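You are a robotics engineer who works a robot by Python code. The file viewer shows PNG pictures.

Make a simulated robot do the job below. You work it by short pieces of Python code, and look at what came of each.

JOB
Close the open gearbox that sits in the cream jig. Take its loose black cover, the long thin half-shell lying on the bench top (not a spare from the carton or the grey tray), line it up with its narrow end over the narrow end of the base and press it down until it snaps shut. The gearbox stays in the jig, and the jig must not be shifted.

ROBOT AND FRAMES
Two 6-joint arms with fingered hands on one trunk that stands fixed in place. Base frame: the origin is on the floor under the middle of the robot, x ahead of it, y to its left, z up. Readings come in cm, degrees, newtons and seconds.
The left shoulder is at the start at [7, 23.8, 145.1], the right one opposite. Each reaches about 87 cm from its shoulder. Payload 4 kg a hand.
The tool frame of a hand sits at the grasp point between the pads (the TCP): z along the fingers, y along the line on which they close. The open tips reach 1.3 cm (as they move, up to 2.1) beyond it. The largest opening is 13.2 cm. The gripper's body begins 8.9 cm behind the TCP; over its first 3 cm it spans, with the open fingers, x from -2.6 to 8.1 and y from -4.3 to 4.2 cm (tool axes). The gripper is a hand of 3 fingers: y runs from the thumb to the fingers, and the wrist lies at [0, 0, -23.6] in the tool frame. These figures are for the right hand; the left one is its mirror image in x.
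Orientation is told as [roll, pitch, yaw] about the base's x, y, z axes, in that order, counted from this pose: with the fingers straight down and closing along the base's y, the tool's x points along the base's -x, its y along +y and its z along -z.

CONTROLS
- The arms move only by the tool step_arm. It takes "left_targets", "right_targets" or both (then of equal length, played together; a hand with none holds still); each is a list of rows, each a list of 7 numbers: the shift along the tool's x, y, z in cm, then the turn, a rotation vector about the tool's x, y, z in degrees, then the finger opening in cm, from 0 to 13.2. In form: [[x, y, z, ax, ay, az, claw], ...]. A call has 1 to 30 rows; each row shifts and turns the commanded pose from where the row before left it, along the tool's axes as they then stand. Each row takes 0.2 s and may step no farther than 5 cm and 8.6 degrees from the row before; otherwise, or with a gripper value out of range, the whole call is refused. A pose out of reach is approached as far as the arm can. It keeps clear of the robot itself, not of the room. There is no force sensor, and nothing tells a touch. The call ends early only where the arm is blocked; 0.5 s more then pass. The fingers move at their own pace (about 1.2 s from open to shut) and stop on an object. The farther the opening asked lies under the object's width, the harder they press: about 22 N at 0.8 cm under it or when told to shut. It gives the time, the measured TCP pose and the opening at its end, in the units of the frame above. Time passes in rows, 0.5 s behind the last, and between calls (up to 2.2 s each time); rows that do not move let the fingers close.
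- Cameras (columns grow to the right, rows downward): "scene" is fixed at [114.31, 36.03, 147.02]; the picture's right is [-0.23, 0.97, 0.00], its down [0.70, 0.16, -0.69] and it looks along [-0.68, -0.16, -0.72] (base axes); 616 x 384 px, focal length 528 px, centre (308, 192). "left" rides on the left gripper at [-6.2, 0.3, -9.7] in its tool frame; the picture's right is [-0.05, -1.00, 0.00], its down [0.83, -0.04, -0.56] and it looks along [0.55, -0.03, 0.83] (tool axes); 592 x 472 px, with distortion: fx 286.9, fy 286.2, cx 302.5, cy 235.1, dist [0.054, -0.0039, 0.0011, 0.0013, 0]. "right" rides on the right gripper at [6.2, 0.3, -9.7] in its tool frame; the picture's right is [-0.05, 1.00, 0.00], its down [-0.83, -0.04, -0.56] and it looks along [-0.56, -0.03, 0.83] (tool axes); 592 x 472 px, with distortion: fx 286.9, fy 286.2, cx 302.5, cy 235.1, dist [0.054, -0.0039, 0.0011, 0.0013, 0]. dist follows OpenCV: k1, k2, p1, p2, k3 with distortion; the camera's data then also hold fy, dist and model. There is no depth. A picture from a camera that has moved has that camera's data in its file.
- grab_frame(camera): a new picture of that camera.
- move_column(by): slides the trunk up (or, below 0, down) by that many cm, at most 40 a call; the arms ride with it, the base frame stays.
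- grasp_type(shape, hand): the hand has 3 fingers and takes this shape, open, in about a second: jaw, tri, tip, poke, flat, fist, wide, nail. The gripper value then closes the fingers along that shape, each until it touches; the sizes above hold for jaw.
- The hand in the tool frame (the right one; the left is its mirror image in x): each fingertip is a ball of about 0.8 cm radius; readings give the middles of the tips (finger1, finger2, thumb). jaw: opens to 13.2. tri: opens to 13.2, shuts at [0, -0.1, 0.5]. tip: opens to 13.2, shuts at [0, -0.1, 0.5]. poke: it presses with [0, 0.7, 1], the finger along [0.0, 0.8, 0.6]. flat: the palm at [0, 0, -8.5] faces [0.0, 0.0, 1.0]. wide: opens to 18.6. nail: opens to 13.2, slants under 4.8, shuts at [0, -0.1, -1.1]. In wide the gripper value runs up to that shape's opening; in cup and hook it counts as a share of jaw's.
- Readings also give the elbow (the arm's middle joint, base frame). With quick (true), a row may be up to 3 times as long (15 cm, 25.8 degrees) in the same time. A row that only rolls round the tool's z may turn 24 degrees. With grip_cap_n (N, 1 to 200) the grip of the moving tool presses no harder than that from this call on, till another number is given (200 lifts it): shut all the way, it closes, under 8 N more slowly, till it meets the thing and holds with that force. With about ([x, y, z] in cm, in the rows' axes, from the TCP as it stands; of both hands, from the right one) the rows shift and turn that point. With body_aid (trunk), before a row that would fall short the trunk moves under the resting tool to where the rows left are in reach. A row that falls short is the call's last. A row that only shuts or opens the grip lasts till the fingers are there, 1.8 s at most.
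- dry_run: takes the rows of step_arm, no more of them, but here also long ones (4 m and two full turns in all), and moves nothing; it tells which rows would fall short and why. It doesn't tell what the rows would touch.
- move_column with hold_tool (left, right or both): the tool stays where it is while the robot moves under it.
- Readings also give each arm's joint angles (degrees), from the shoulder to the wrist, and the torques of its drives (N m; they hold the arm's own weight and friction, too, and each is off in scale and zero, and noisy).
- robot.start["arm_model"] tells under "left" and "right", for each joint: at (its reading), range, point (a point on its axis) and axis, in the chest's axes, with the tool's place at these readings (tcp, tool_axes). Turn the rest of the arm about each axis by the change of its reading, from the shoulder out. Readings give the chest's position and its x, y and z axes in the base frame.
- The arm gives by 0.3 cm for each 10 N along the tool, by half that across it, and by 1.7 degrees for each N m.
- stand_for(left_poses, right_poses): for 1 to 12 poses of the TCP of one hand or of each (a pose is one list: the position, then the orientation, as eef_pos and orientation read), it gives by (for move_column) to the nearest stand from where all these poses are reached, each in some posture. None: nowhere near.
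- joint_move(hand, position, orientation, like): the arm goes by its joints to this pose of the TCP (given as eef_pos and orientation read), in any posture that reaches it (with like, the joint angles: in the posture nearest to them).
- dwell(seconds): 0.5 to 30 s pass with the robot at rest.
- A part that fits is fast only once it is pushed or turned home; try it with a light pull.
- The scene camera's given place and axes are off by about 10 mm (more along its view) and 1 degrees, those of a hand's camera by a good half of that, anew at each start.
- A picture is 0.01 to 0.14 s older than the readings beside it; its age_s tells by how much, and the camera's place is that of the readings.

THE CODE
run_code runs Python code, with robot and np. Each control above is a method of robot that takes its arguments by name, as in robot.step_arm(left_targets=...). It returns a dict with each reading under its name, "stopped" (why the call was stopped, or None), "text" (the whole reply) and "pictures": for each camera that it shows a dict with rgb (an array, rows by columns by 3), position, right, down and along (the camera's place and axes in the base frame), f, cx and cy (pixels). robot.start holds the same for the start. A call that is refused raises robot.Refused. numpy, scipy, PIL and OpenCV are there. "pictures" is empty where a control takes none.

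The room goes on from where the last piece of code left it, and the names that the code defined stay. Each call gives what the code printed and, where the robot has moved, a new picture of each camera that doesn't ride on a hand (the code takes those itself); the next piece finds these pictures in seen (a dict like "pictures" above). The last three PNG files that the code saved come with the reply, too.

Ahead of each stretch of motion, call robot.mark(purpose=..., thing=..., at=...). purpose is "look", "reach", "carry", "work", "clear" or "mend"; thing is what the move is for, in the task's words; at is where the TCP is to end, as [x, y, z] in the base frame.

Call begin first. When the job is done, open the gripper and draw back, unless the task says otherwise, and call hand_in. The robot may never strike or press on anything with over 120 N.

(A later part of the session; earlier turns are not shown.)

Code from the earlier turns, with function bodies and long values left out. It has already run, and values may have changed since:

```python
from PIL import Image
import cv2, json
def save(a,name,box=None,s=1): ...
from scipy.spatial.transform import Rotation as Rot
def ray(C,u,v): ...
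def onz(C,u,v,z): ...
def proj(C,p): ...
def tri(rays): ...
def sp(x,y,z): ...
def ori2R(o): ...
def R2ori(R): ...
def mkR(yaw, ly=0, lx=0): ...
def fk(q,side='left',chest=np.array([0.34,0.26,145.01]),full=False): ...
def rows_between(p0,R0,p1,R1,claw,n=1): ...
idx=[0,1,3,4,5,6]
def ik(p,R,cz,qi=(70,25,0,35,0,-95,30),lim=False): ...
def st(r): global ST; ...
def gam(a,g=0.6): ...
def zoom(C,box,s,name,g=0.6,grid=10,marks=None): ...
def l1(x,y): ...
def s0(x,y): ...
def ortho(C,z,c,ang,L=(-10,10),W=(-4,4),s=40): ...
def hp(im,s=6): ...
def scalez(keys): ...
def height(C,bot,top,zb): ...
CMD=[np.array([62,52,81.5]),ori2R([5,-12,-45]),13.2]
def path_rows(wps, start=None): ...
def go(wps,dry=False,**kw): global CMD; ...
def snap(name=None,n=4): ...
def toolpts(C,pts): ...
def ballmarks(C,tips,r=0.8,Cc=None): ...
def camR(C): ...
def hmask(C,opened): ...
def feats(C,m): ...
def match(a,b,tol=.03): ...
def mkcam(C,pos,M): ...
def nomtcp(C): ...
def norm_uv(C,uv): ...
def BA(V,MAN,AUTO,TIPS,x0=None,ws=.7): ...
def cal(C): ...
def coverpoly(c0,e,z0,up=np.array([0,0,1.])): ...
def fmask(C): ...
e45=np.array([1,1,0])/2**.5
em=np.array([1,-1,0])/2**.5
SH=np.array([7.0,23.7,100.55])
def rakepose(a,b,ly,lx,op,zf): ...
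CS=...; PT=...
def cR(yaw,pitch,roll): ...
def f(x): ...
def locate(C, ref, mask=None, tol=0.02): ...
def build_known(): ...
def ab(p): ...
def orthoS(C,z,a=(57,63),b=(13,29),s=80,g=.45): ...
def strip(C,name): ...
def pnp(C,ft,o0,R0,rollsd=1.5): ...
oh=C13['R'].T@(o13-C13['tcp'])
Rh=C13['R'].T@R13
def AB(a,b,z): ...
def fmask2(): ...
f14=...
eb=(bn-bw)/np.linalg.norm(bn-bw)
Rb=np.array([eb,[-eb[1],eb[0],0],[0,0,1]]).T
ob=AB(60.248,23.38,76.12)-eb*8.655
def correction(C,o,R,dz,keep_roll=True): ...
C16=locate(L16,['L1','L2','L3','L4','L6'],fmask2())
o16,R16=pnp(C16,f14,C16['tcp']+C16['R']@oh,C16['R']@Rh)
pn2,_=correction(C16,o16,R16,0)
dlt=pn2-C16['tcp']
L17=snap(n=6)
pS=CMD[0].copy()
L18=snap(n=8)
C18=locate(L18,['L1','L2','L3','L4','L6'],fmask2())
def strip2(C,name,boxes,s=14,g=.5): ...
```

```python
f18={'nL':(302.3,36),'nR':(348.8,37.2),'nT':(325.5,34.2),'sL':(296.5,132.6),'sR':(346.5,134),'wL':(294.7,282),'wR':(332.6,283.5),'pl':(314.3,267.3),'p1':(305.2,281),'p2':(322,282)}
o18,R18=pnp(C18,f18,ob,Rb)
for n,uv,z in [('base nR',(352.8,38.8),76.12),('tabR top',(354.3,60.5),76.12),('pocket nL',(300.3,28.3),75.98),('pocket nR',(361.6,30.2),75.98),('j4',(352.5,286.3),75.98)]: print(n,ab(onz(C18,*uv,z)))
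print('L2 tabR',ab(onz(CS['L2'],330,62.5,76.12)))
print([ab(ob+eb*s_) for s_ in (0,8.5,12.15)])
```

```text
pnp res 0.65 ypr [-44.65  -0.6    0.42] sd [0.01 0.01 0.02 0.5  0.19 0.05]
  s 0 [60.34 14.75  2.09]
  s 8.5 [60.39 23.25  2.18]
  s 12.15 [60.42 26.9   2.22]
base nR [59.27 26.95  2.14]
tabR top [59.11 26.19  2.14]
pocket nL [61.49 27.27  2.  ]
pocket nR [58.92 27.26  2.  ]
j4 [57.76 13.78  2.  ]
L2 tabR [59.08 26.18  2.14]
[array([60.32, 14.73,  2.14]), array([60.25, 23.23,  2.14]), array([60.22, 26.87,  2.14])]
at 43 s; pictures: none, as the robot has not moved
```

```python
Rq=mkR(-45.5,3,1.2); cq=AB(60.33,20.9,0); pq=cq-Rq[:,2]*.45; pq[2]=79.45
print(np.linalg.norm(pq-23.64*Rq[:,2]-SH),ik(pq,Rq,100.5))
CMD[0]=C18['tcp'].copy(); CMD[1]=C18['R'].copy()
def atz(p,z): q=p.copy(); q[2]=z; return q
robot.mark(purpose='work',thing='cover on the gearbox',at=[float(v) for v in atz(pq,78.2)])
go([(pq,Rq,0.0,4,'io'),(pq,Rq,0.0,1,'l'),(atz(pq,78.25),Rq,0.0,5,'io')],grip_cap_n=200)
L19=snap(n=6); C19=locate(L19,['L1','L2','L3','L4','L6'],fmask2())
zoom(L19,(230,0,420,340),4,'a.png',g=.5)
```

```text
63.02546987473586 (array([  74.92,   27.83,    0.  ,   31.34,    9.87, -105.76,   20.51]), 1.3709154292581636e-13)
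t 45.4 pos [64.47, 51.64, 78.78] ori [1.6, -2.9, -45.9] open 0.0 q [73.9, 28.0, 0.0, 32.3, 10.2, -105.3, 20.2] chest [0.31, 0.05, 100.49] stopped None
 cmd [64.42 51.59 78.25] [  1.2  -3.  -45.5] tips [[-1.17, 0.21, 0.46], [1.2, 0.25, 0.46], [-0.04, -0.09, 0.22]] tq [12.84, 2.48, 0.03, 3.17, -0.01, -0.45, -0.03]
located 97 [-0.03 -0.03 -0.06 -0.03 -0.03  0.03] res 0.18 tcp [64.47 51.68 78.72] [  1.55  -2.97 -45.87]
at 45 s; pictures: scene, a.png
```

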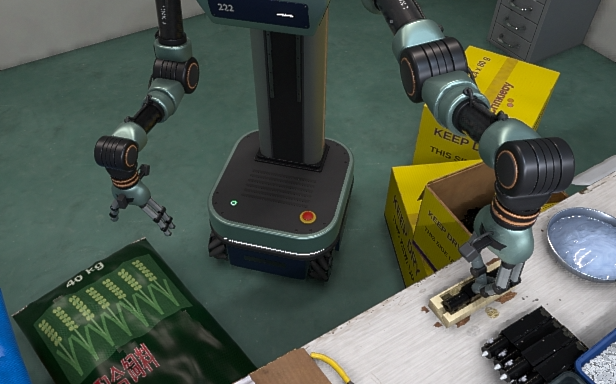

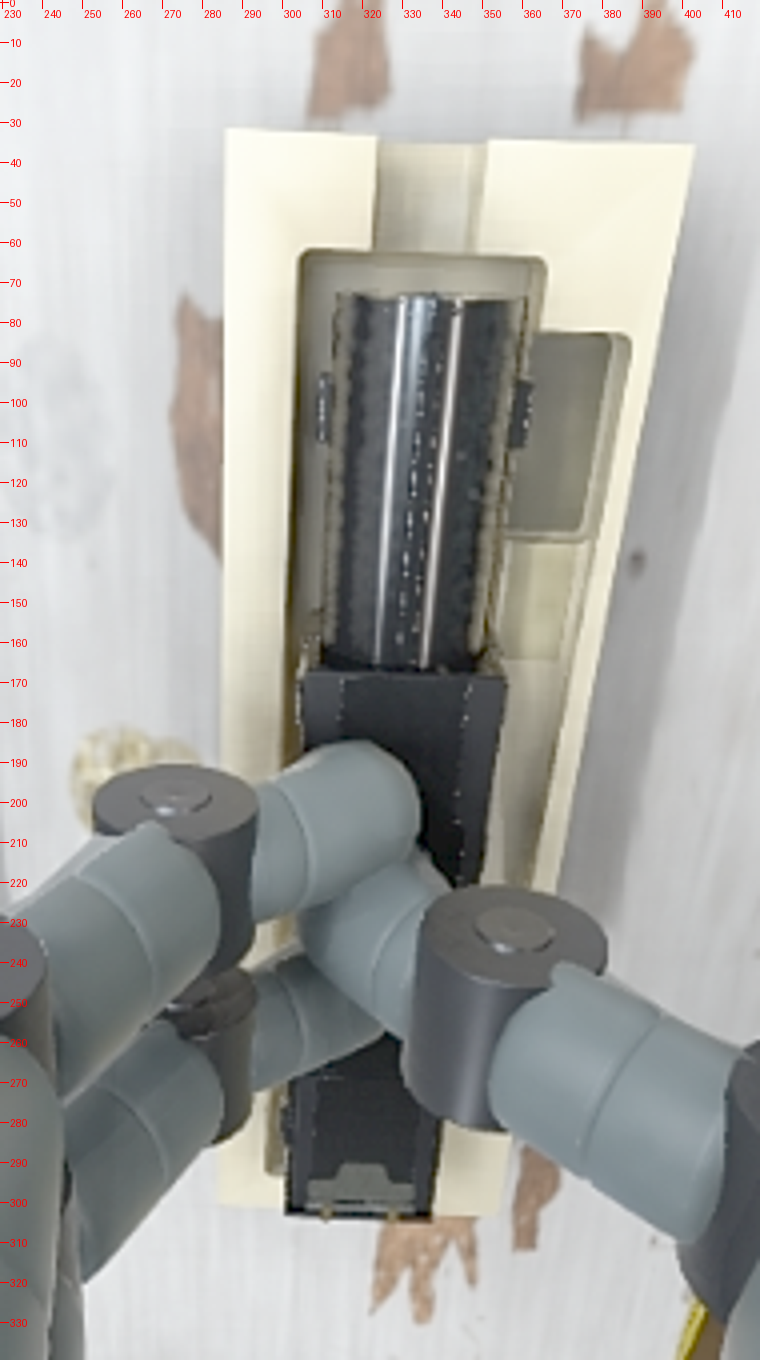

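```python
strip2(L19,'a.png',[(298,56,373,116),(290,152,365,177)]); strip2(L19,'b.png',[(280,255,355,312)])
for n,uv,z in [('j2',(285.3,31),75.98),('j1',(403.3,35.3),75.98),('pocket nL',(303.7,61.3),75.98),('pocket nR',(366.3,63.5),75.98)]: print(n,ab(onz(C19,*uv,z)))
print([ab(PT[k]) for k in ('j2','j1')])
```

```text
j2 [62.17 28.21  2.  ]
j1 [57.57 28.18  2.  ]
pocket nL [61.41 27.25  2.  ]
pocket nR [58.85 27.24  2.  ]
[array([62.23, 28.25,  1.98]), array([57.64, 28.22,  2.02])]
at 45 s; pictures: a.png, b.png
```

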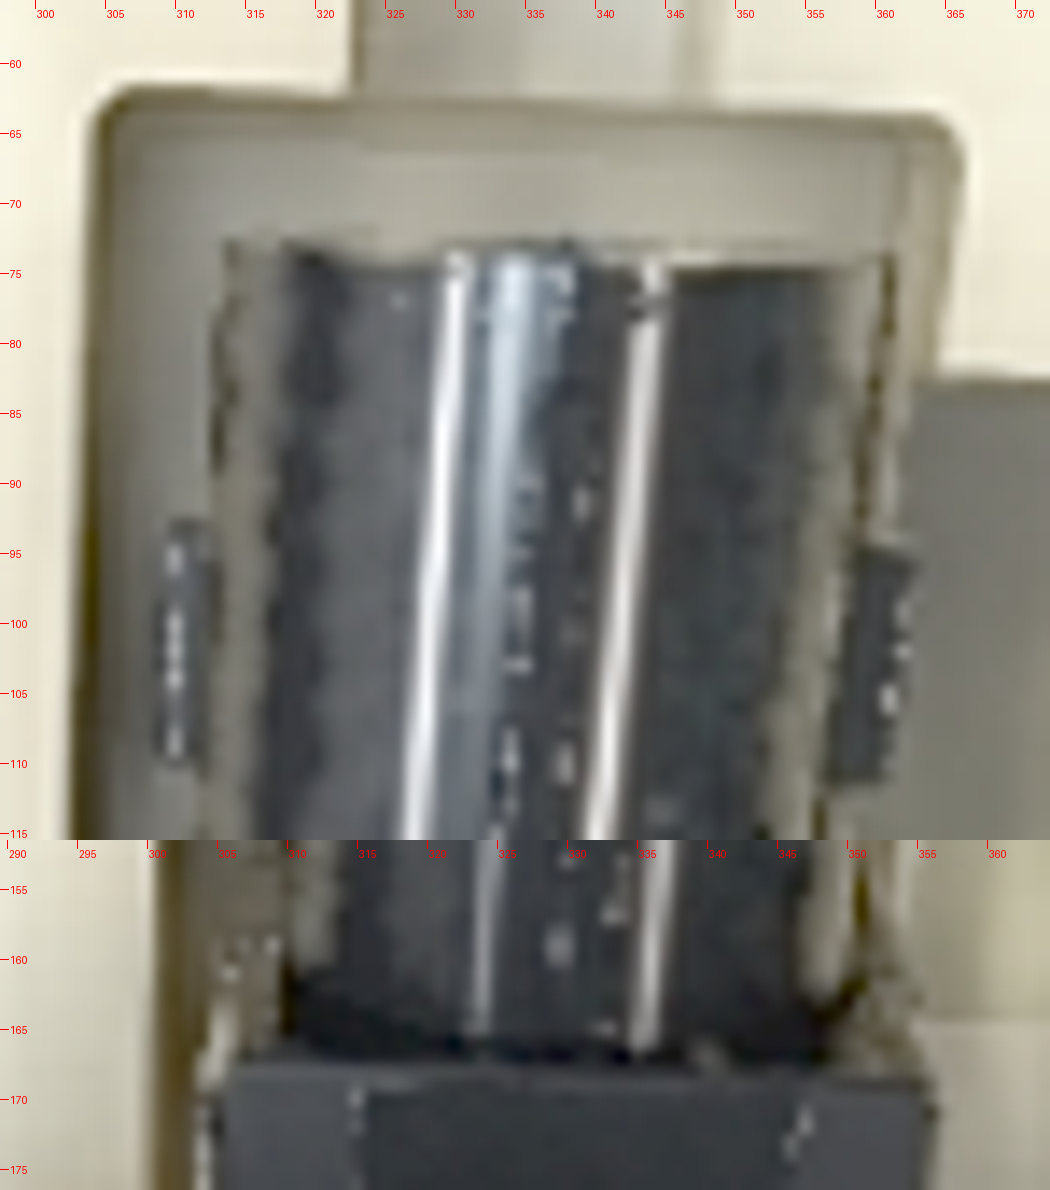

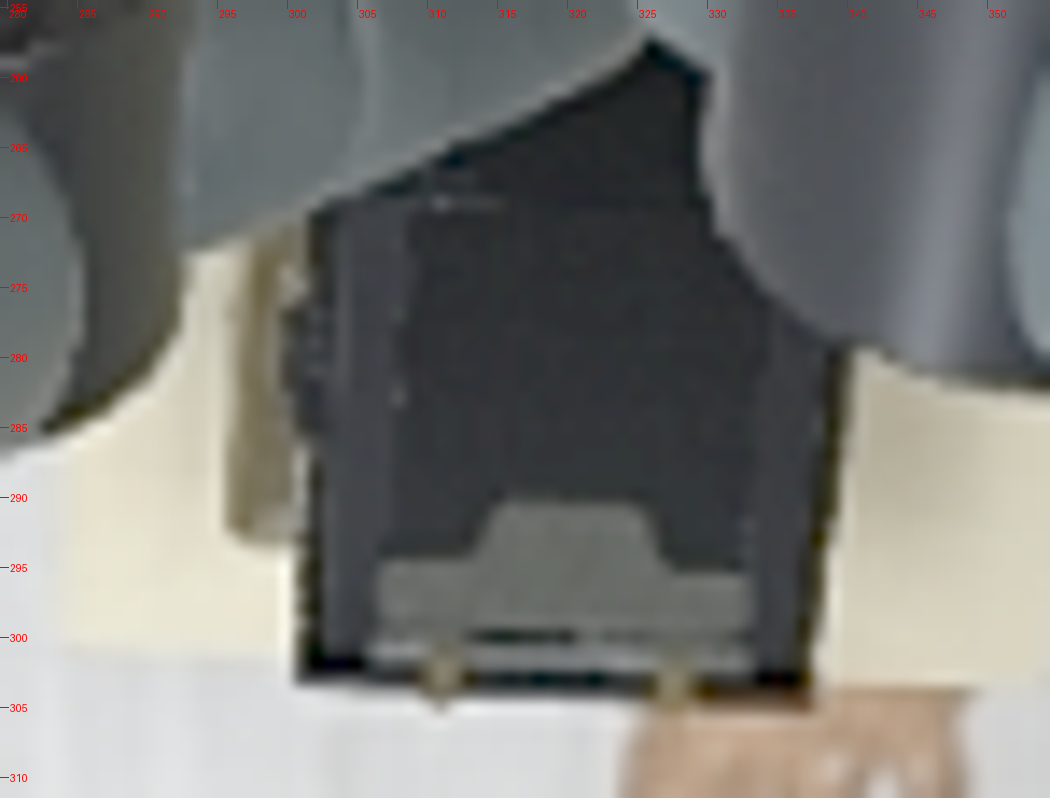

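```python
f19={'nL':(313.3,72.8),'nR':(360.3,73.8),'nT':(337,74.6),'sL':(304.6,167.4),'sR':(356,168.5),'wL':(300.4,303.4),'wR':(337.6,305.2),'pl':(320,290.2),'p1':(311,302.8),'p2':(327.6,303.5)}
o19,R19=pnp(C19,f19,ob,Rb)
for n,uv,z in [('tabL top',(309.2,92.5),76.12),('tabL bot',(308.5,110.3),76.12),('tabR top',(363.3,94.6),76.12),('tabR bot',(361.5,111.6),76.12),('pocket wL',(295.5,293.5),75.98)]:
    p=onz(C19,*uv,z); print(n,ab(p),'in cover frame',R19.T@(p-o19))
for n,uv in [('tabL top',(286.5,59.7)),('tabL bot',(286,73.3)),('tabR top',(330,62.5)),('tabR bot',(328.8,77.3))]: p=onz(CS['L2'],*uv,76.12); print('L2',n,Rb.T@(p-ob))
```

```text
pnp res 1.1 ypr [-44.88  -0.    -0.34] sd [0.01 0.01 0.01 0.47 0.18 0.06]
  s 0 [60.01 14.65  2.11]
  s 8.5 [60.03 23.15  2.11]
  s 12.15 [60.04 26.8   2.11]
tabL top [61.14 26.14  2.14] in cover frame [11.5   1.1   0.03]
tabL bot [61.13 25.45  2.14] in cover frame [10.8   1.1   0.03]
tabR top [58.82 26.13  2.14] in cover frame [11.48 -1.22  0.02]
tabR bot [58.8  25.47  2.14] in cover frame [10.81 -1.24  0.02]
pocket wL [61.51 14.45  2.  ] in cover frame [-0.2   1.49 -0.11]
L2 tabL top [11.45  1.15  0.  ]
L2 tabL bot [10.84  1.15  0.  ]
L2 tabR top [11.46 -1.14  0.  ]
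L2 tabR bot [10.8  -1.16  0.  ]
at 45 s; pictures: none, as the robot has not moved
```

```python
go([(atz(pq,77.45),Rq,0.0,4,'io')])
L20=snap(n=6); C20=locate(L20,['L1','L2','L3','L4','L6'],fmask2())
zoom(L20,(230,0,420,340),4,'a.png',g=.5); strip2(L20,'b.png',[(298,56,373,116),(290,152,365,177)]); strip2(L20,'c.png',[(280,260,355,317)])
```

```text
t 46.5 pos [64.41, 51.68, 78.59] ori [2.0, -2.8, -45.9] open 0.0 q [73.8, 27.9, 0.0, 32.2, 10.0, -104.8, 20.3] chest [0.02, 0.02, 100.54] stopped None
 cmd [64.42 51.59 77.45] [  1.2  -3.  -45.5] tips [[-1.17, 0.21, 0.46], [1.21, 0.17, 0.31], [-0.04, -0.09, 0.22]] tq [7.53, -0.32, 0.12, -0.21, 0.37, -0.5, 0.01]
located 85 [ 0.05 -0.07  0.   -0.1  -0.02  0.04] res 0.15 tcp [64.45 51.65 78.63] [  1.88  -2.88 -45.88]
at 47 s; pictures: scene, a.png, b.png, c.png
```

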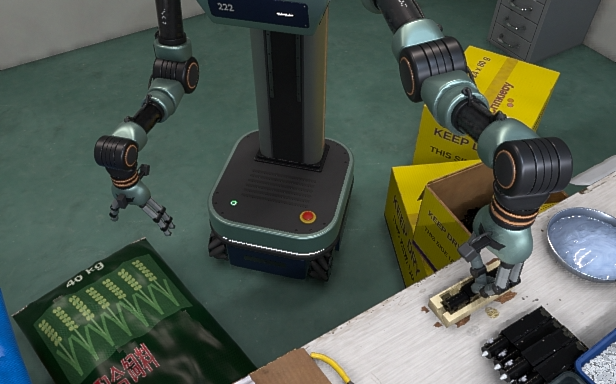

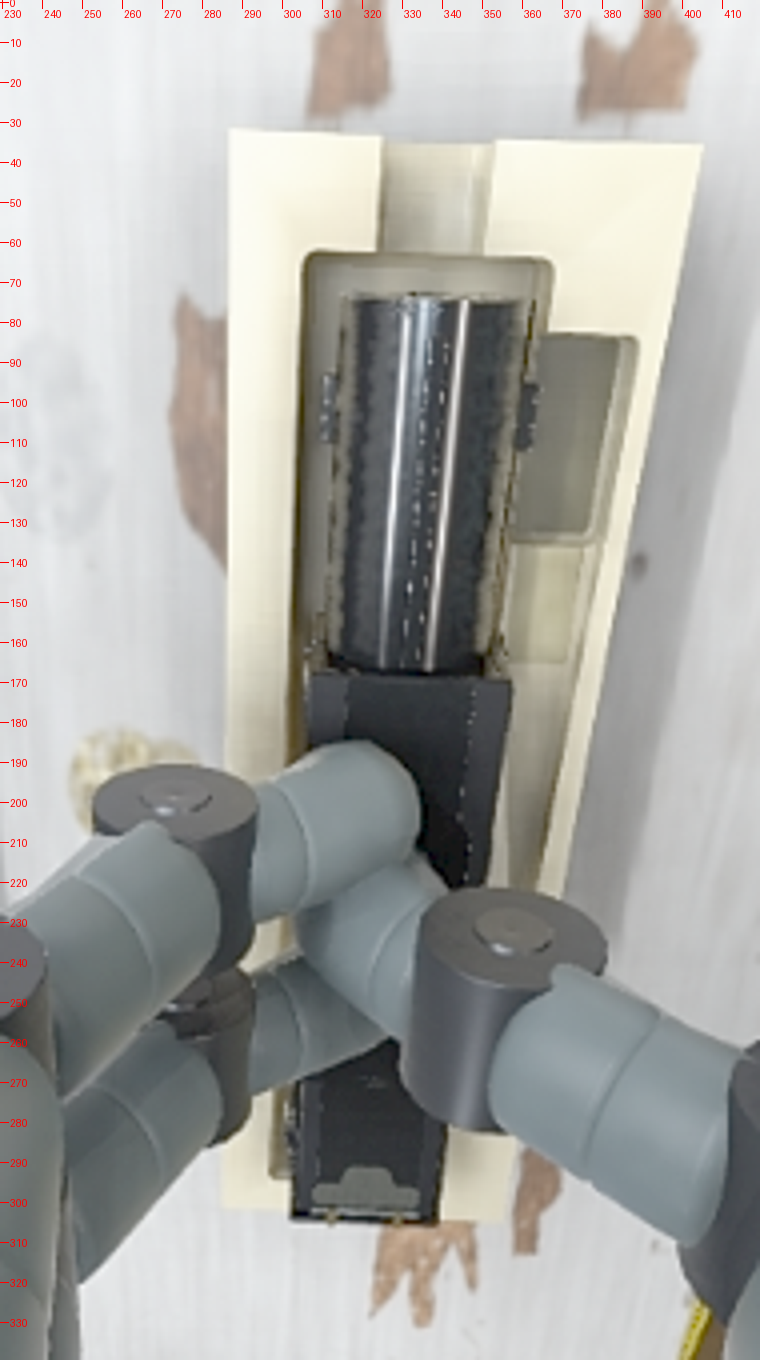

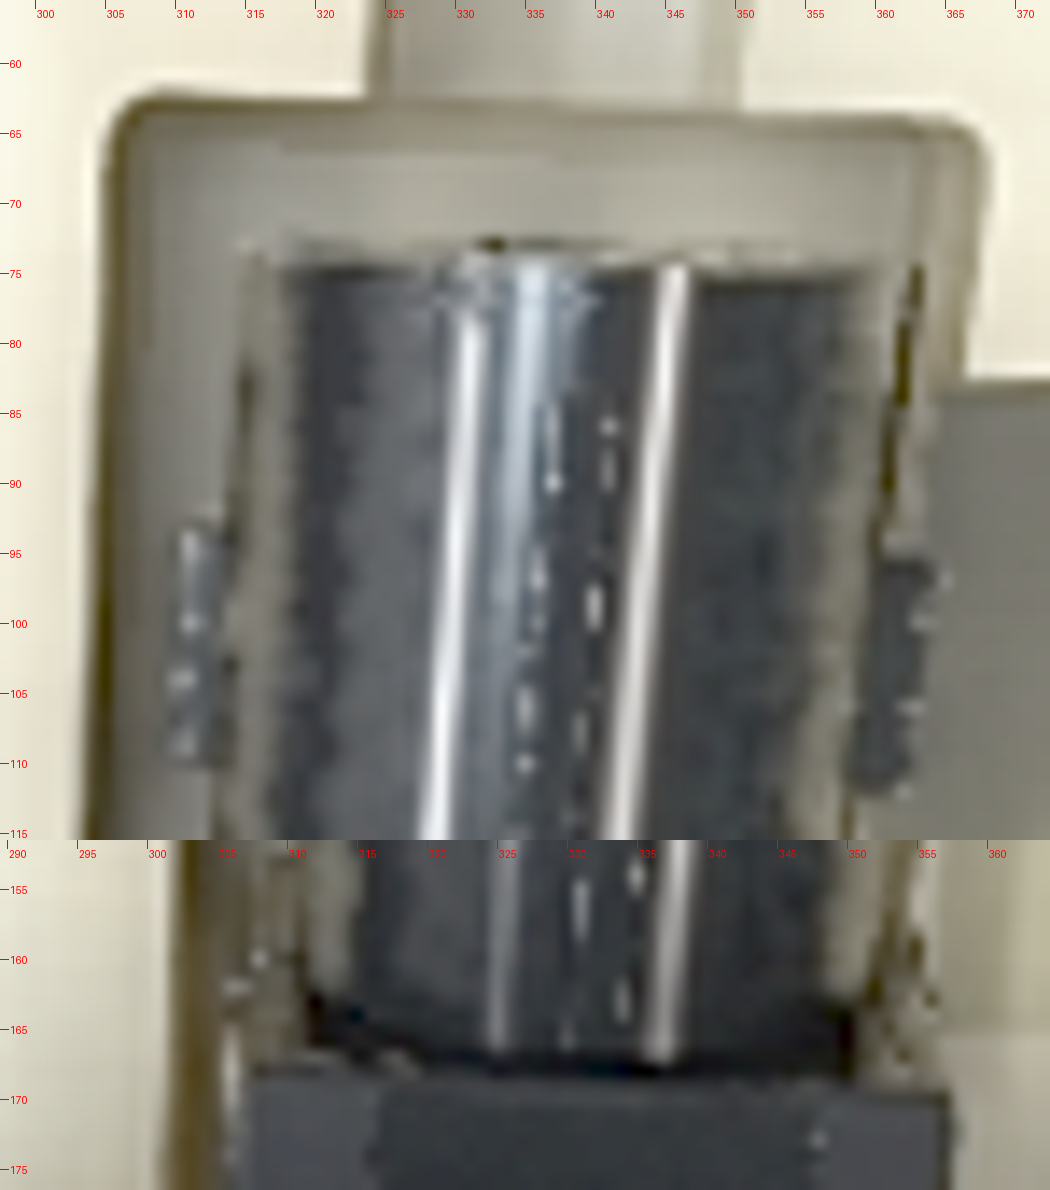

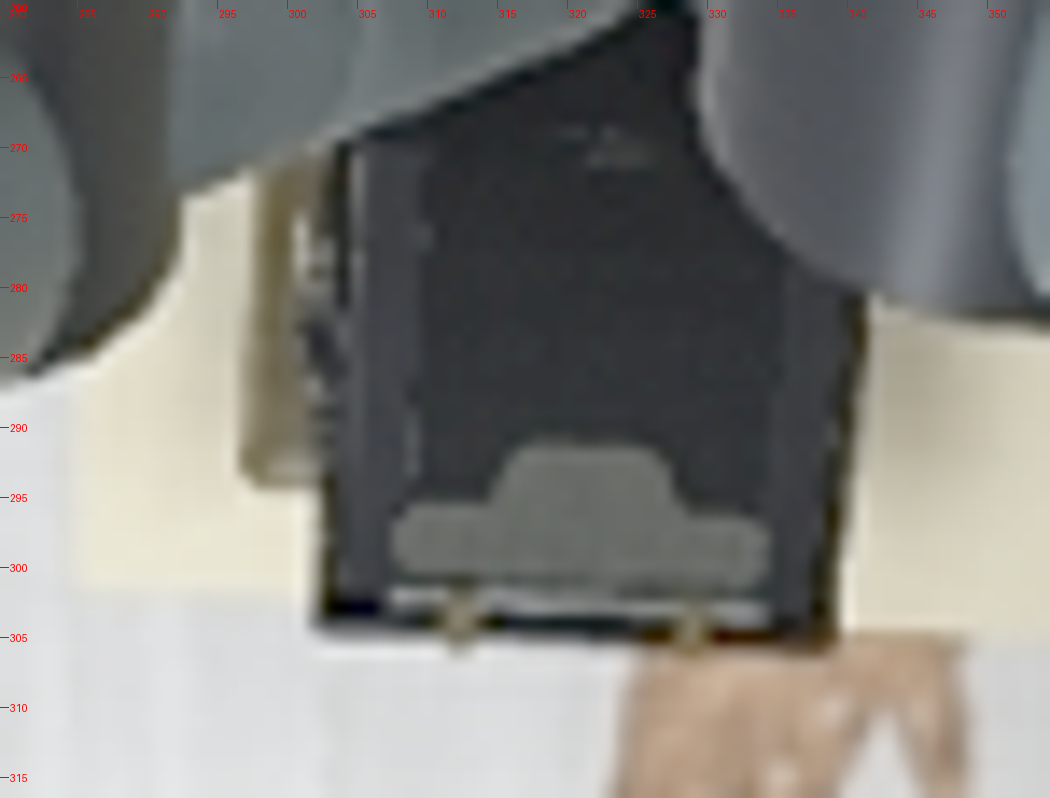

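```python
def jac(q,ch):
    p,R=fk(q,chest=ch); J=np.zeros((6,7))
    for i in idx:
        d=np.array(q,float); d[i]+=.01; p2,R2=fk(d,chest=ch); J[:3,i]=(p2-p)/100/np.radians(.01); J[3:,i]=Rot.from_matrix(R2@R.T).as_rotvec()/np.radians(.01)
    return J
def force(r,free=np.array([16.6,2.9,0,5.45,.03,.12,-.05])):
    J=jac(r['left_joint angles'],np.array(r['chest position'])); dt=(np.array(r['left_joint torques'])-free)[idx]
    sd=np.array([.5,.5,.3,.1,.1,.08]); A=-J[:,idx].T/sd[:,None]
    A=np.vstack([A,np.c_[np.zeros((3,3)),np.eye(3)/.1]]); b=np.r_[dt/sd,0,0,0]
    w=np.linalg.lstsq(A,b,rcond=None)[0]; print('on hand',w,'a,b',w[:3]@e45,w[:3]@em,'sd',np.sqrt(np.diag(np.linalg.inv(A.T@A)))[:3]); return w
force(ST); force({'left_joint angles':[73.9,28,0,32.3,10.2,-105.3,20.2],'chest position':[.3,0,100.5],'left_joint torques':[12.84,2.48,.03,3.17,-.01,-.45,-.03]})
print(ST['chest axes'])
def benchmask():
    m=fmask2(); cv2.fillPoly(m,[np.array([(275,20),(415,20),(365,315),(275,315)])],0); return m
C19b=locate(L19,['L1','L2','L3','L4','L6'],benchmask()); C20b=locate(L20,['L1','L2','L3','L4','L6'],benchmask())
print(ab(onz(C19b,285.3,31,75.98)),ab(onz(C19b,403.3,35.3,75.98)),ab(onz(C20b,286.4,31.2,75.98)),ab(onz(C20b,405.2,35.4,75.98)))
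```

```text
on hand [ 0.62  2.93 16.29 -0.02 -0.02 -0.04] a,b 2.5106738914841404 -1.6288169260834442 sd [0.58 0.51 0.68]
on hand [ 1.95  0.88  5.93  0.01  0.   -0.01] a,b 2.0004979274741017 0.7527227141239755 sd [0.58 0.51 0.68]
[[1.0, 0.0001, -0.0007], [-0.0001, 1.0, 0.0008], [0.0007, -0.0008, 1.0]]
located 74 [-0.03 -0.03 -0.06 -0.04 -0.07  0.02] res 0.14 tcp [64.46 51.68 78.73] [  1.57  -2.99 -45.89]
located 68 [ 0.04 -0.08  0.01 -0.09 -0.05  0.03] res 0.15 tcp [64.44 51.65 78.63] [  1.91  -2.88 -45.89]
[62.16 28.21  2.  ] [57.56 28.17  2.  ] [62.1 28.2  2. ] [57.5  28.17  2.  ]
at 47 s; pictures: none, as the robot has not moved
```

```python
go([(atz(pq+.18*e45,76.0),Rq,0.0,5,'io')])
force(ST)
L21=snap(n=6); C21=locate(L21,['L1','L2','L3','L4','L6'],benchmask())
zoom(L21,(230,0,420,340),4,'a.png',g=.5); strip2(L21,'b.png',[(298,56,373,116),(290,152,365,177)]); strip2(L21,'c.png',[(280,260,355,317)])
```

```text
t 47.7 pos [64.41, 51.68, 78.54] ori [2.5, -2.9, -45.8] open 0.0 q [74.6, 27.7, 0.0, 29.9, 9.5, -102.9, 19.9] chest [-0.26, -0.4, 100.51] stopped None
 cmd [64.54 51.72 76.  ] [  1.2  -3.  -45.5] tips [[-1.26, 0.19, 0.23], [1.2, 0.06, 0.17], [0.01, -0.13, 0.07]] tq [-2.61, -2.18, -0.11, -5.08, 0.45, 0.24, -0.05]
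on hand [-3.66  1.98 34.56 -0.03 -0.01 -0.  ] a,b -1.1893485013653808 -3.9835048230383094 sd [0.59 0.51 0.68]
located 68 [ 0.01 -0.08  0.03 -0.01 -0.11 -0.03] res 0.15 tcp [64.47 51.65 78.57] [  2.54  -2.97 -45.87]
at 48 s; pictures: scene, a.png, b.png, c.png
```

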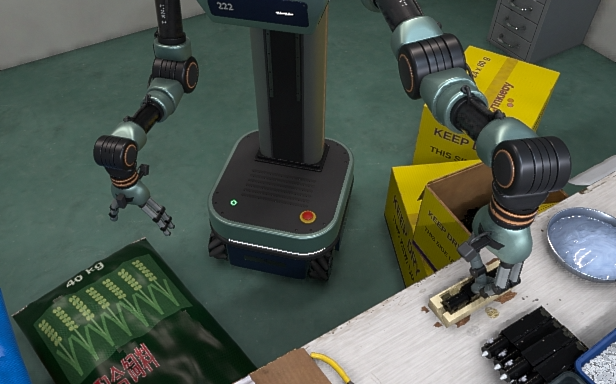

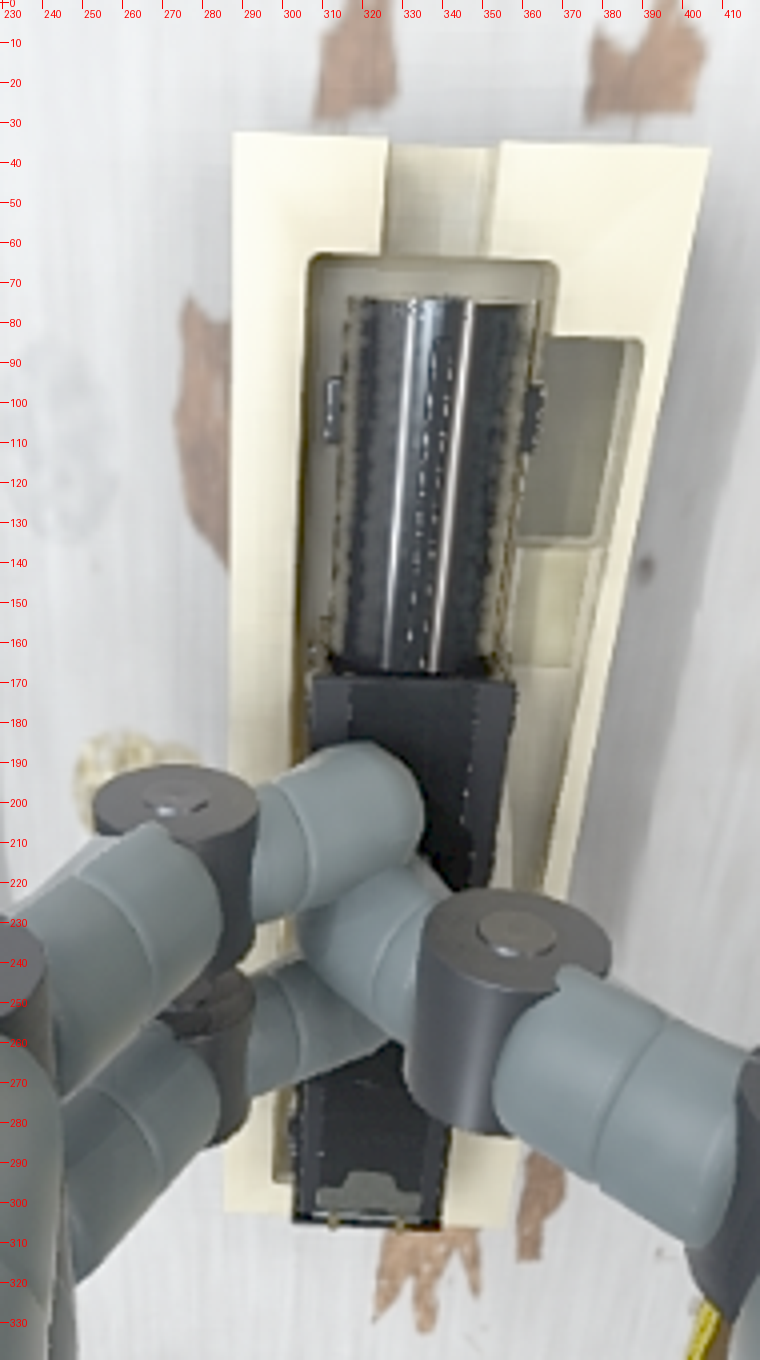

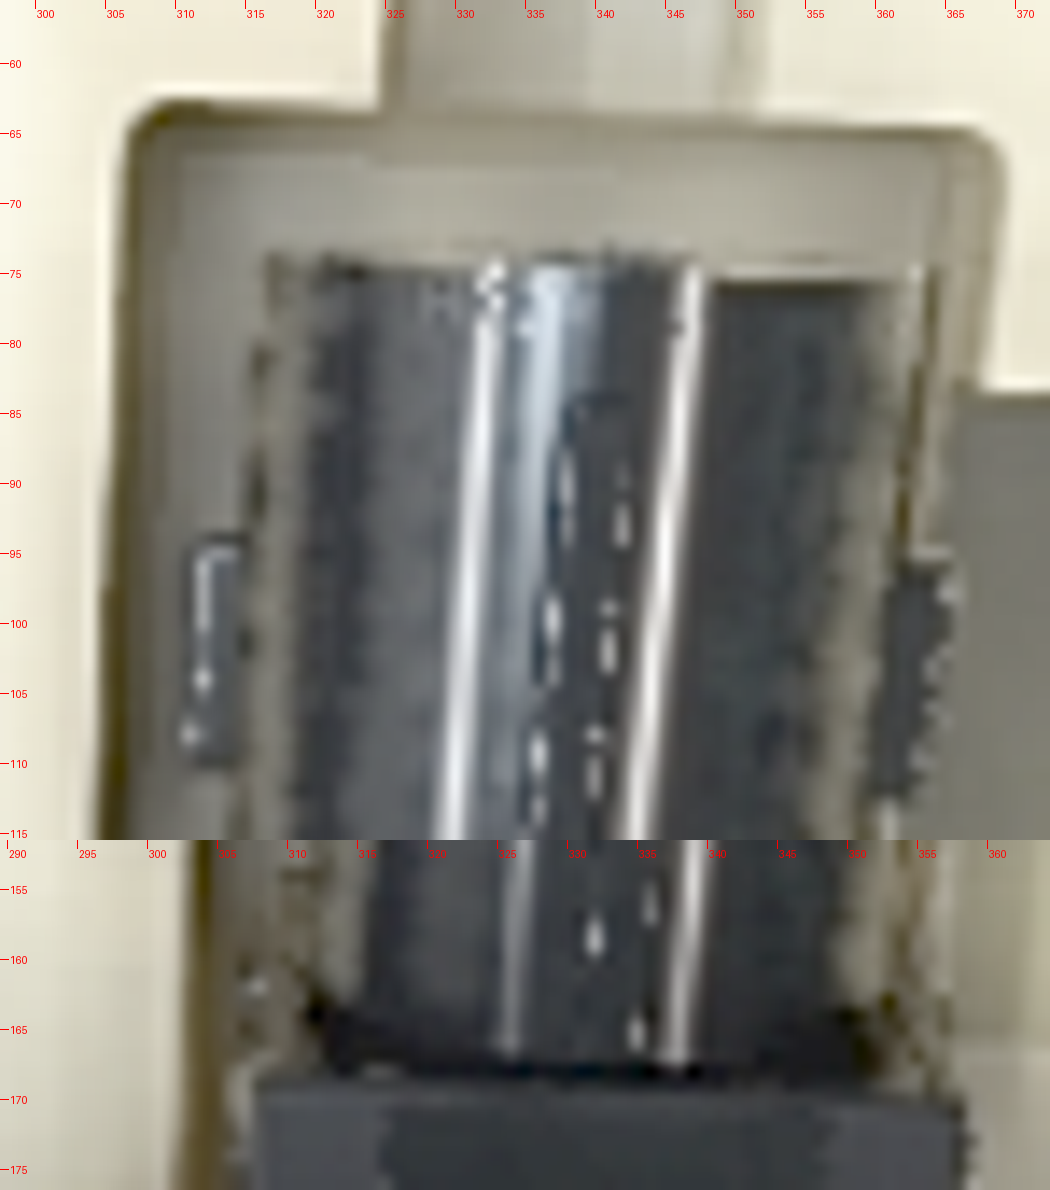

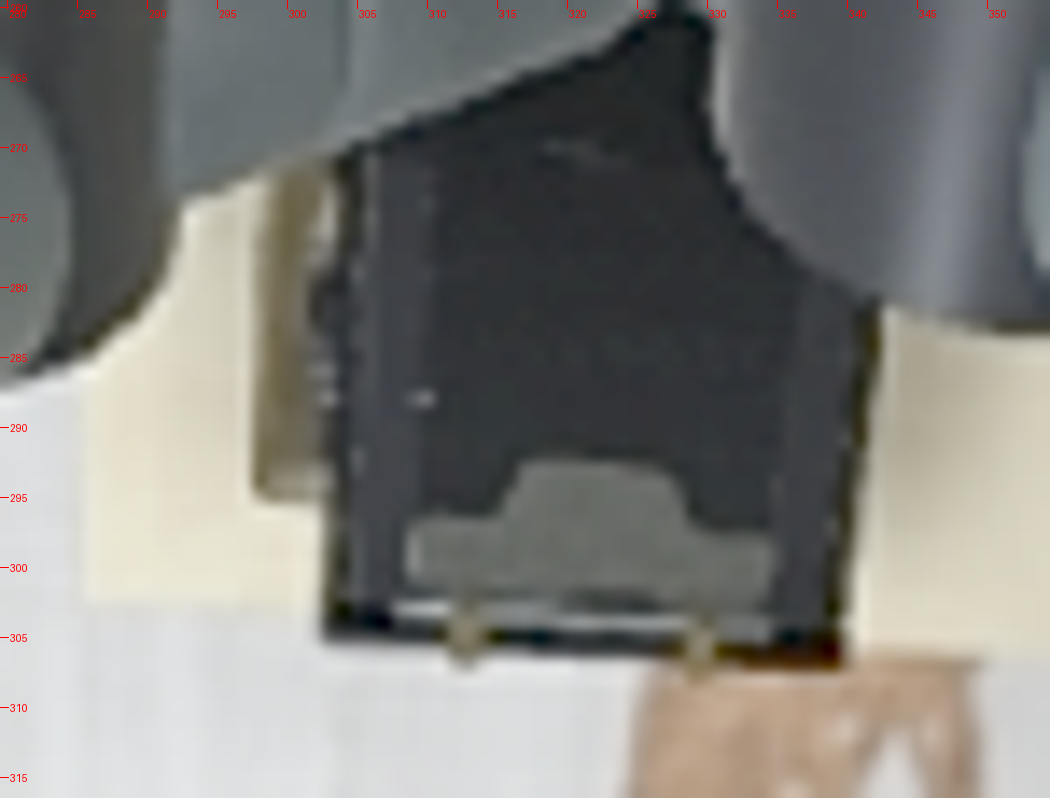

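```python
pr=atz(pq-.2*e45-.5*em,79.7)
robot.mark(purpose='clear',thing='cover on the gearbox',at=[float(v) for v in pr])
go([(atz(pq,78.9),Rq,0.0,5,'i'),(atz(pq,79.4),Rq,0.0,1,'l'),(pr,Rq,3.6,3,'o')])
L22=snap(n=8); C22=locate(L22,['L1','L2','L3','L4','L6'],benchmask())
zoom(L22,(230,0,420,340),4,'a.png',g=.5); strip2(L22,'b.png',[(295,48,370,108),(290,142,365,167)]); strip2(L22,'c.png',[(280,235,355,300)])
```

```text
t 50.0 pos [63.87, 51.85, 79.79] ori [1.2, -2.9, -45.8] open 3.55 q [73.4, 28.6, 0.0, 35.2, 10.9, -108.1, 20.4] chest [0.22, 0.01, 100.54] stopped None
 cmd [63.92 51.8  79.7 ] [  1.2  -3.  -45.5] tips [[-1.23, 2.53, 0.5], [1.19, 2.64, 0.49], [-0.03, -2.71, 0.44]] tq [16.68, 2.84, 0.09, 5.37, 0.05, 0.15, -0.05]
located 87 [-0.02 -0.    0.02 -0.03  0.01 -0.02] res 0.14 tcp [63.84 51.87 79.77] [  1.16  -2.94 -45.77]
at 50 s; pictures: scene, a.png, b.png, c.png
```

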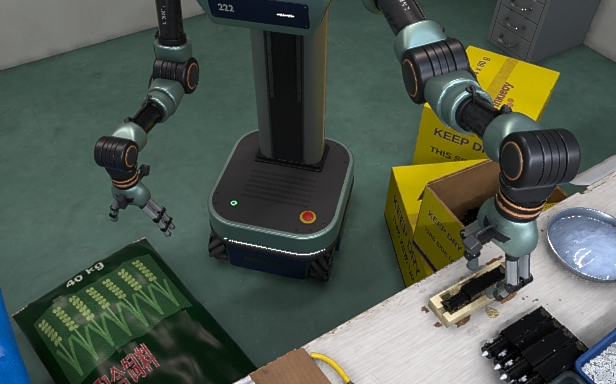

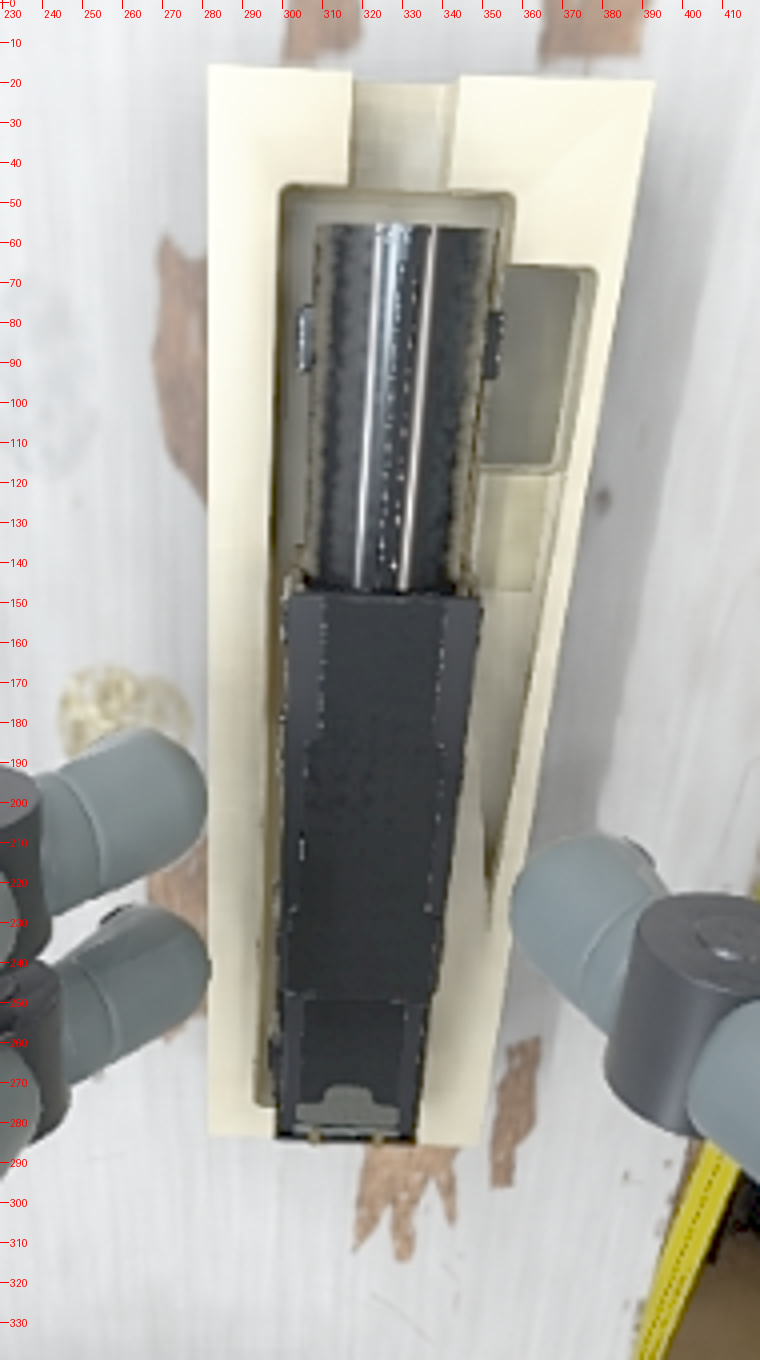

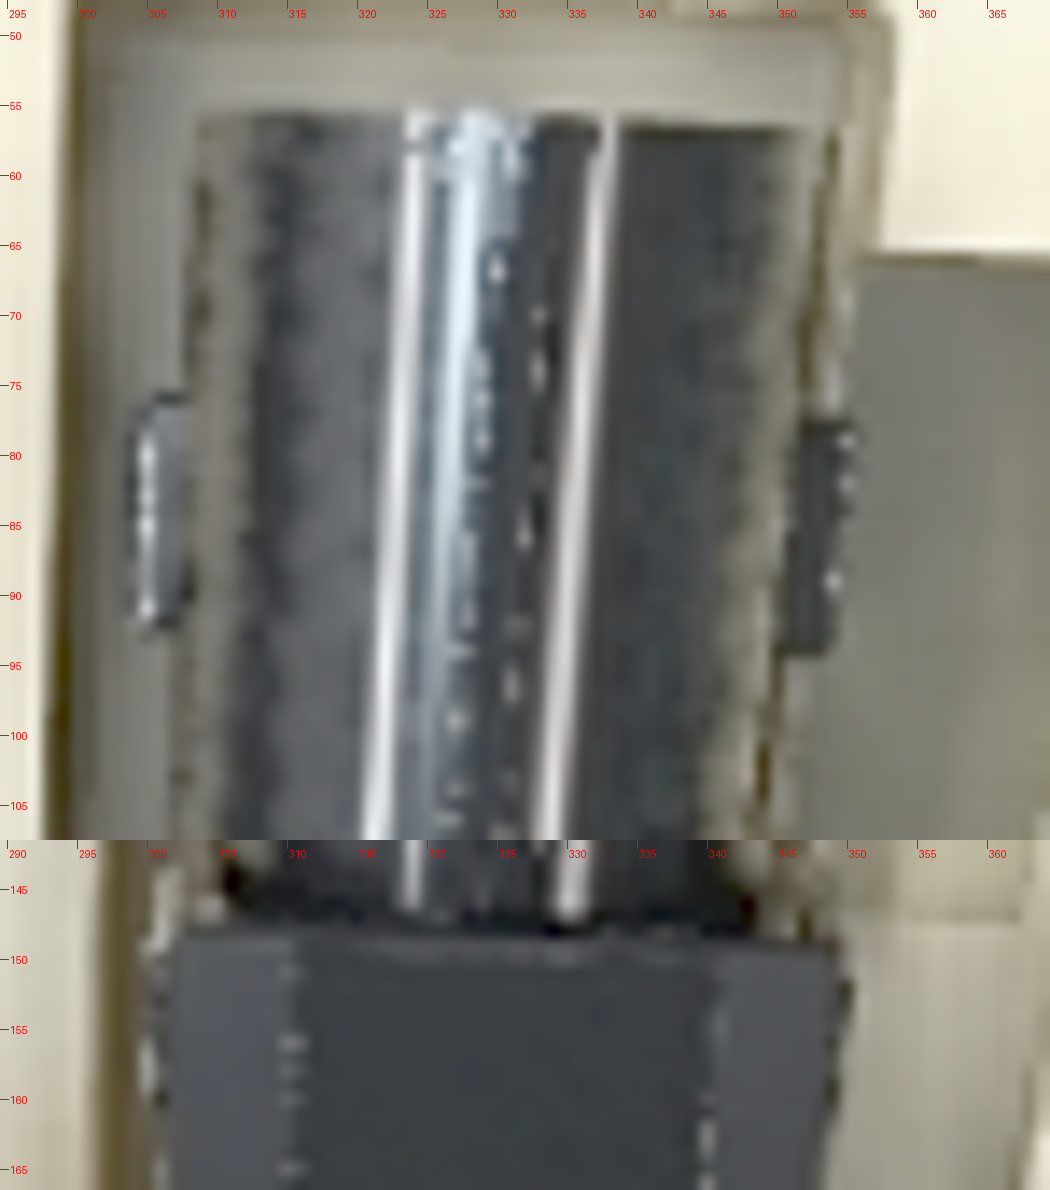

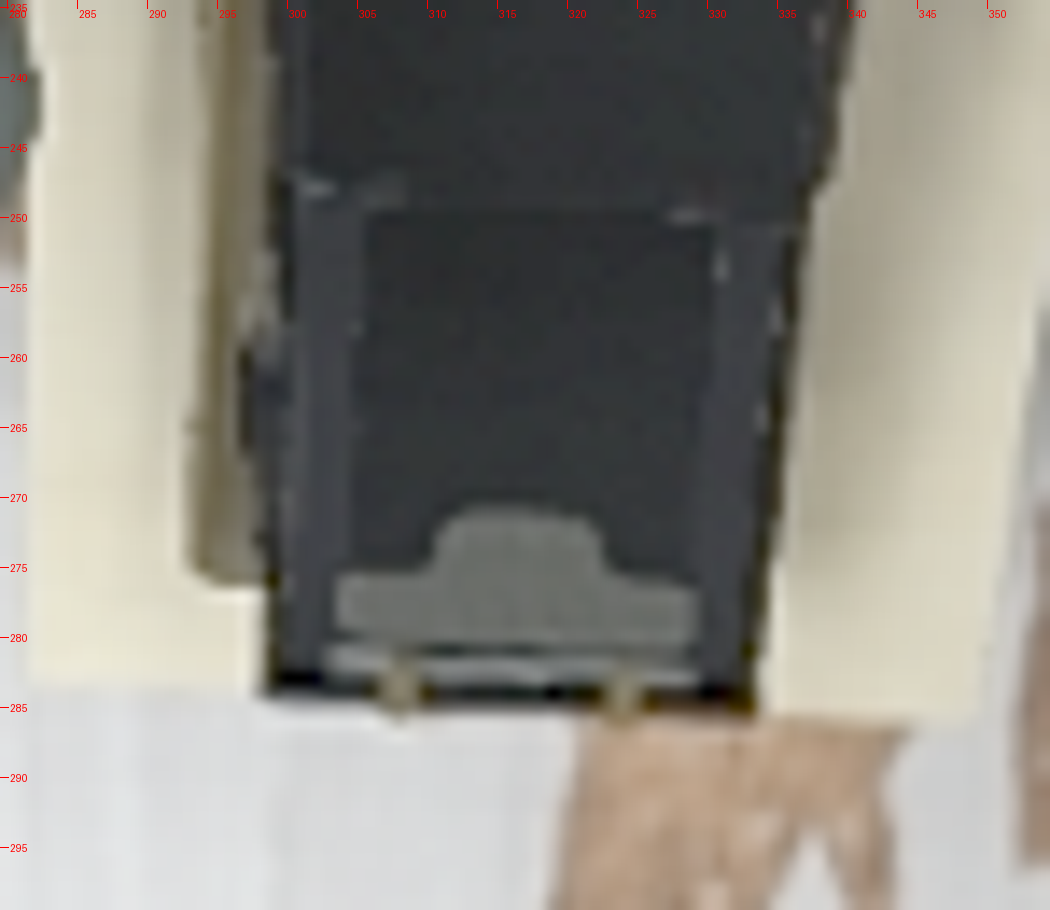

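```python
f22={'nL':(308.6,55.5),'nR':(353.2,56.6),'nT':(331,56),'sL':(301.5,148.2),'sR':(349.6,148.9),'wL':(297.9,284.4),'wR':(333.5,285.7),'pl':(316.4,270.8),'p1':(308,283.6),'p2':(323.9,284.2)}
o22,R22=pnp(C22,f22,ob,Rb)
for n,uv,z in [('tabL top',(304,75.6),76.12),('tabL bot',(303.6,92.8),76.12),('tabR top',(355.5,77.2),76.12),('tabR bot',(353.8,94.2),76.12),('wide tab L',(296.4,262),76.12),('j2',(281.1,15.2),75.98),('j1',(393.1,19.2),75.98),('j4',(349.2,286),75.98),('pocket wL',(292.6,276.2),75.98)]:
    p=onz(C22,*uv,z); print(n,ab(p),'in cover frame',R22.T@(p-o22))
p=onz(CS['L2'],277.6,238,76.12); print('L2 wide tab',ab(p),Rb.T@(p-ob))
ims=[orthoS(C,76.12,(58.3,62.3),s=90) for C in (CS['L2'],C18,C22)]
save(np.vstack(ims),'a.png')
```

```text
pnp res 0.56 ypr [-44.79  -0.17   0.26] sd [0.01 0.01 0.02 0.51 0.2  0.06]
  s 0 [59.91 14.65  2.09]
  s 8.5 [59.94 23.15  2.12]
  s 12.15 [59.95 26.8   2.13]
tabL top [61.08 26.13  2.14] in cover frame [11.48  1.13  0.01]
tabL bot [61.07 25.45  2.14] in cover frame [10.8   1.12  0.01]
tabR top [58.77 26.13  2.14] in cover frame [11.48 -1.18  0.02]
tabR bot [58.76 25.46  2.14] in cover frame [10.8  -1.19  0.02]
wide tab L [61.18 15.72  2.14] in cover frame [1.07 1.28 0.04]
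j2 [62.09 28.2   2.  ] in cover frame [13.55  2.14 -0.14]
j1 [57.51 28.18  2.  ] in cover frame [13.52 -2.44 -0.12]
j4 [57.56 13.77  2.  ] in cover frame [-0.9  -2.35 -0.08]
pocket wL [61.42 14.43  2.  ] in cover frame [-0.22  1.51 -0.1 ]
L2 wide tab [61.53 15.93  2.14] [1.2  1.23 0.  ]
at 50 s; pictures: a.png
```

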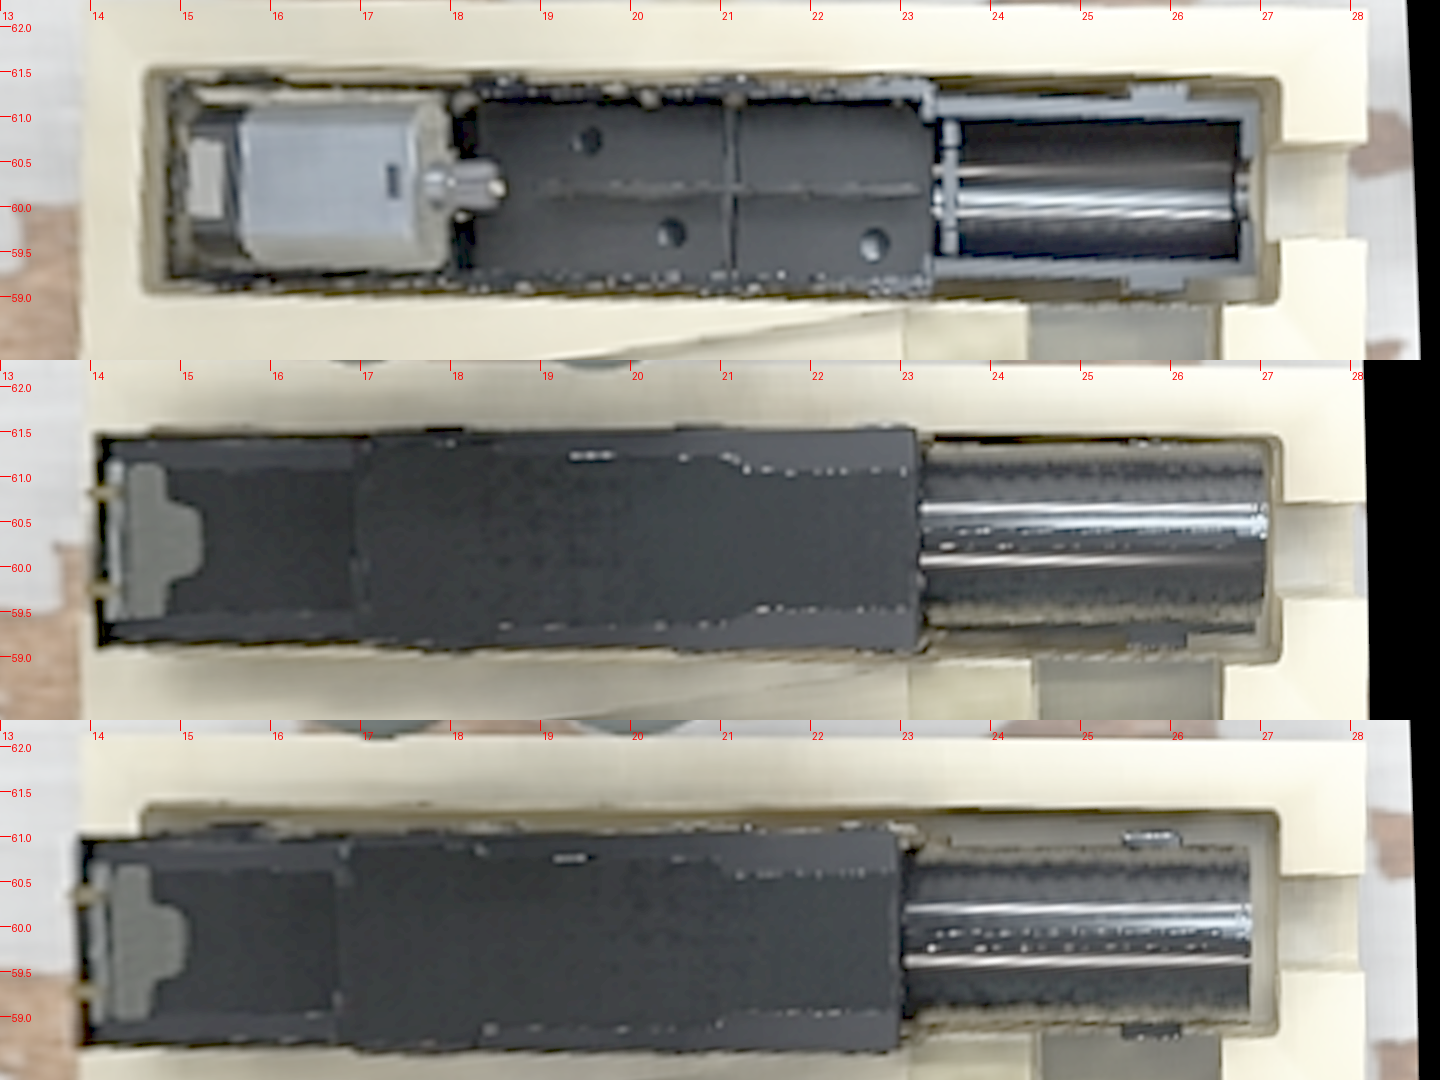

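```python
Rt=mkR(-44.9,3,1.0); pt=AB(60.0,20.4,0)-Rt[:,2]*.45; pt[2]=77.5
CMD[0]=C22['tcp'].copy(); CMD[1]=C22['R'].copy()
robot.mark(purpose='work',thing='light pull on the cover to try the snap',at=[float(v) for v in pt+[0,0,.3]])
go([(pt,Rt,3.5,4,'io'),(pt,Rt,0.0,1,'l'),(pt,Rt,0.0,1,'l')],grip_cap_n=8)
L23=snap(n=6); C23=locate(L23,['L1','L2','L3','L4','L6'],benchmask())
for t in toolpts(C23,L23['tips']): print('tip',ab(t))
zoom(L23,(230,0,420,340),4,'a.png',g=.5)
```

```text
t 52.6 pos [63.97, 51.65, 77.39] ori [0.9, -2.9, -44.8] open 2.09 q [71.0, 28.5, 0.0, 35.4, 11.9, -106.1, 21.8] chest [0.2, -0.0, 100.54] stopped None
 cmd [63.83 51.71 77.5 ] [  1.   -3.  -44.9] tips [[-1.21, 1.5, 0.53], [1.22, 1.66, 0.48], [0.0, -1.86, 0.34]] tq [15.87, 2.99, -0.17, 5.71, 0.06, 0.27, -0.05]
located 68 [ 0.05 -0.02  0.06 -0.03 -0.03 -0.04] res 0.25 tcp [63.94 51.67 77.5 ] [  0.97  -2.94 -44.82]
tip [61.56 21.71  3.08]
tip [61.71 19.28  3.01]
tip [58.19 20.51  3.15]
at 53 s; pictures: scene, a.png
```

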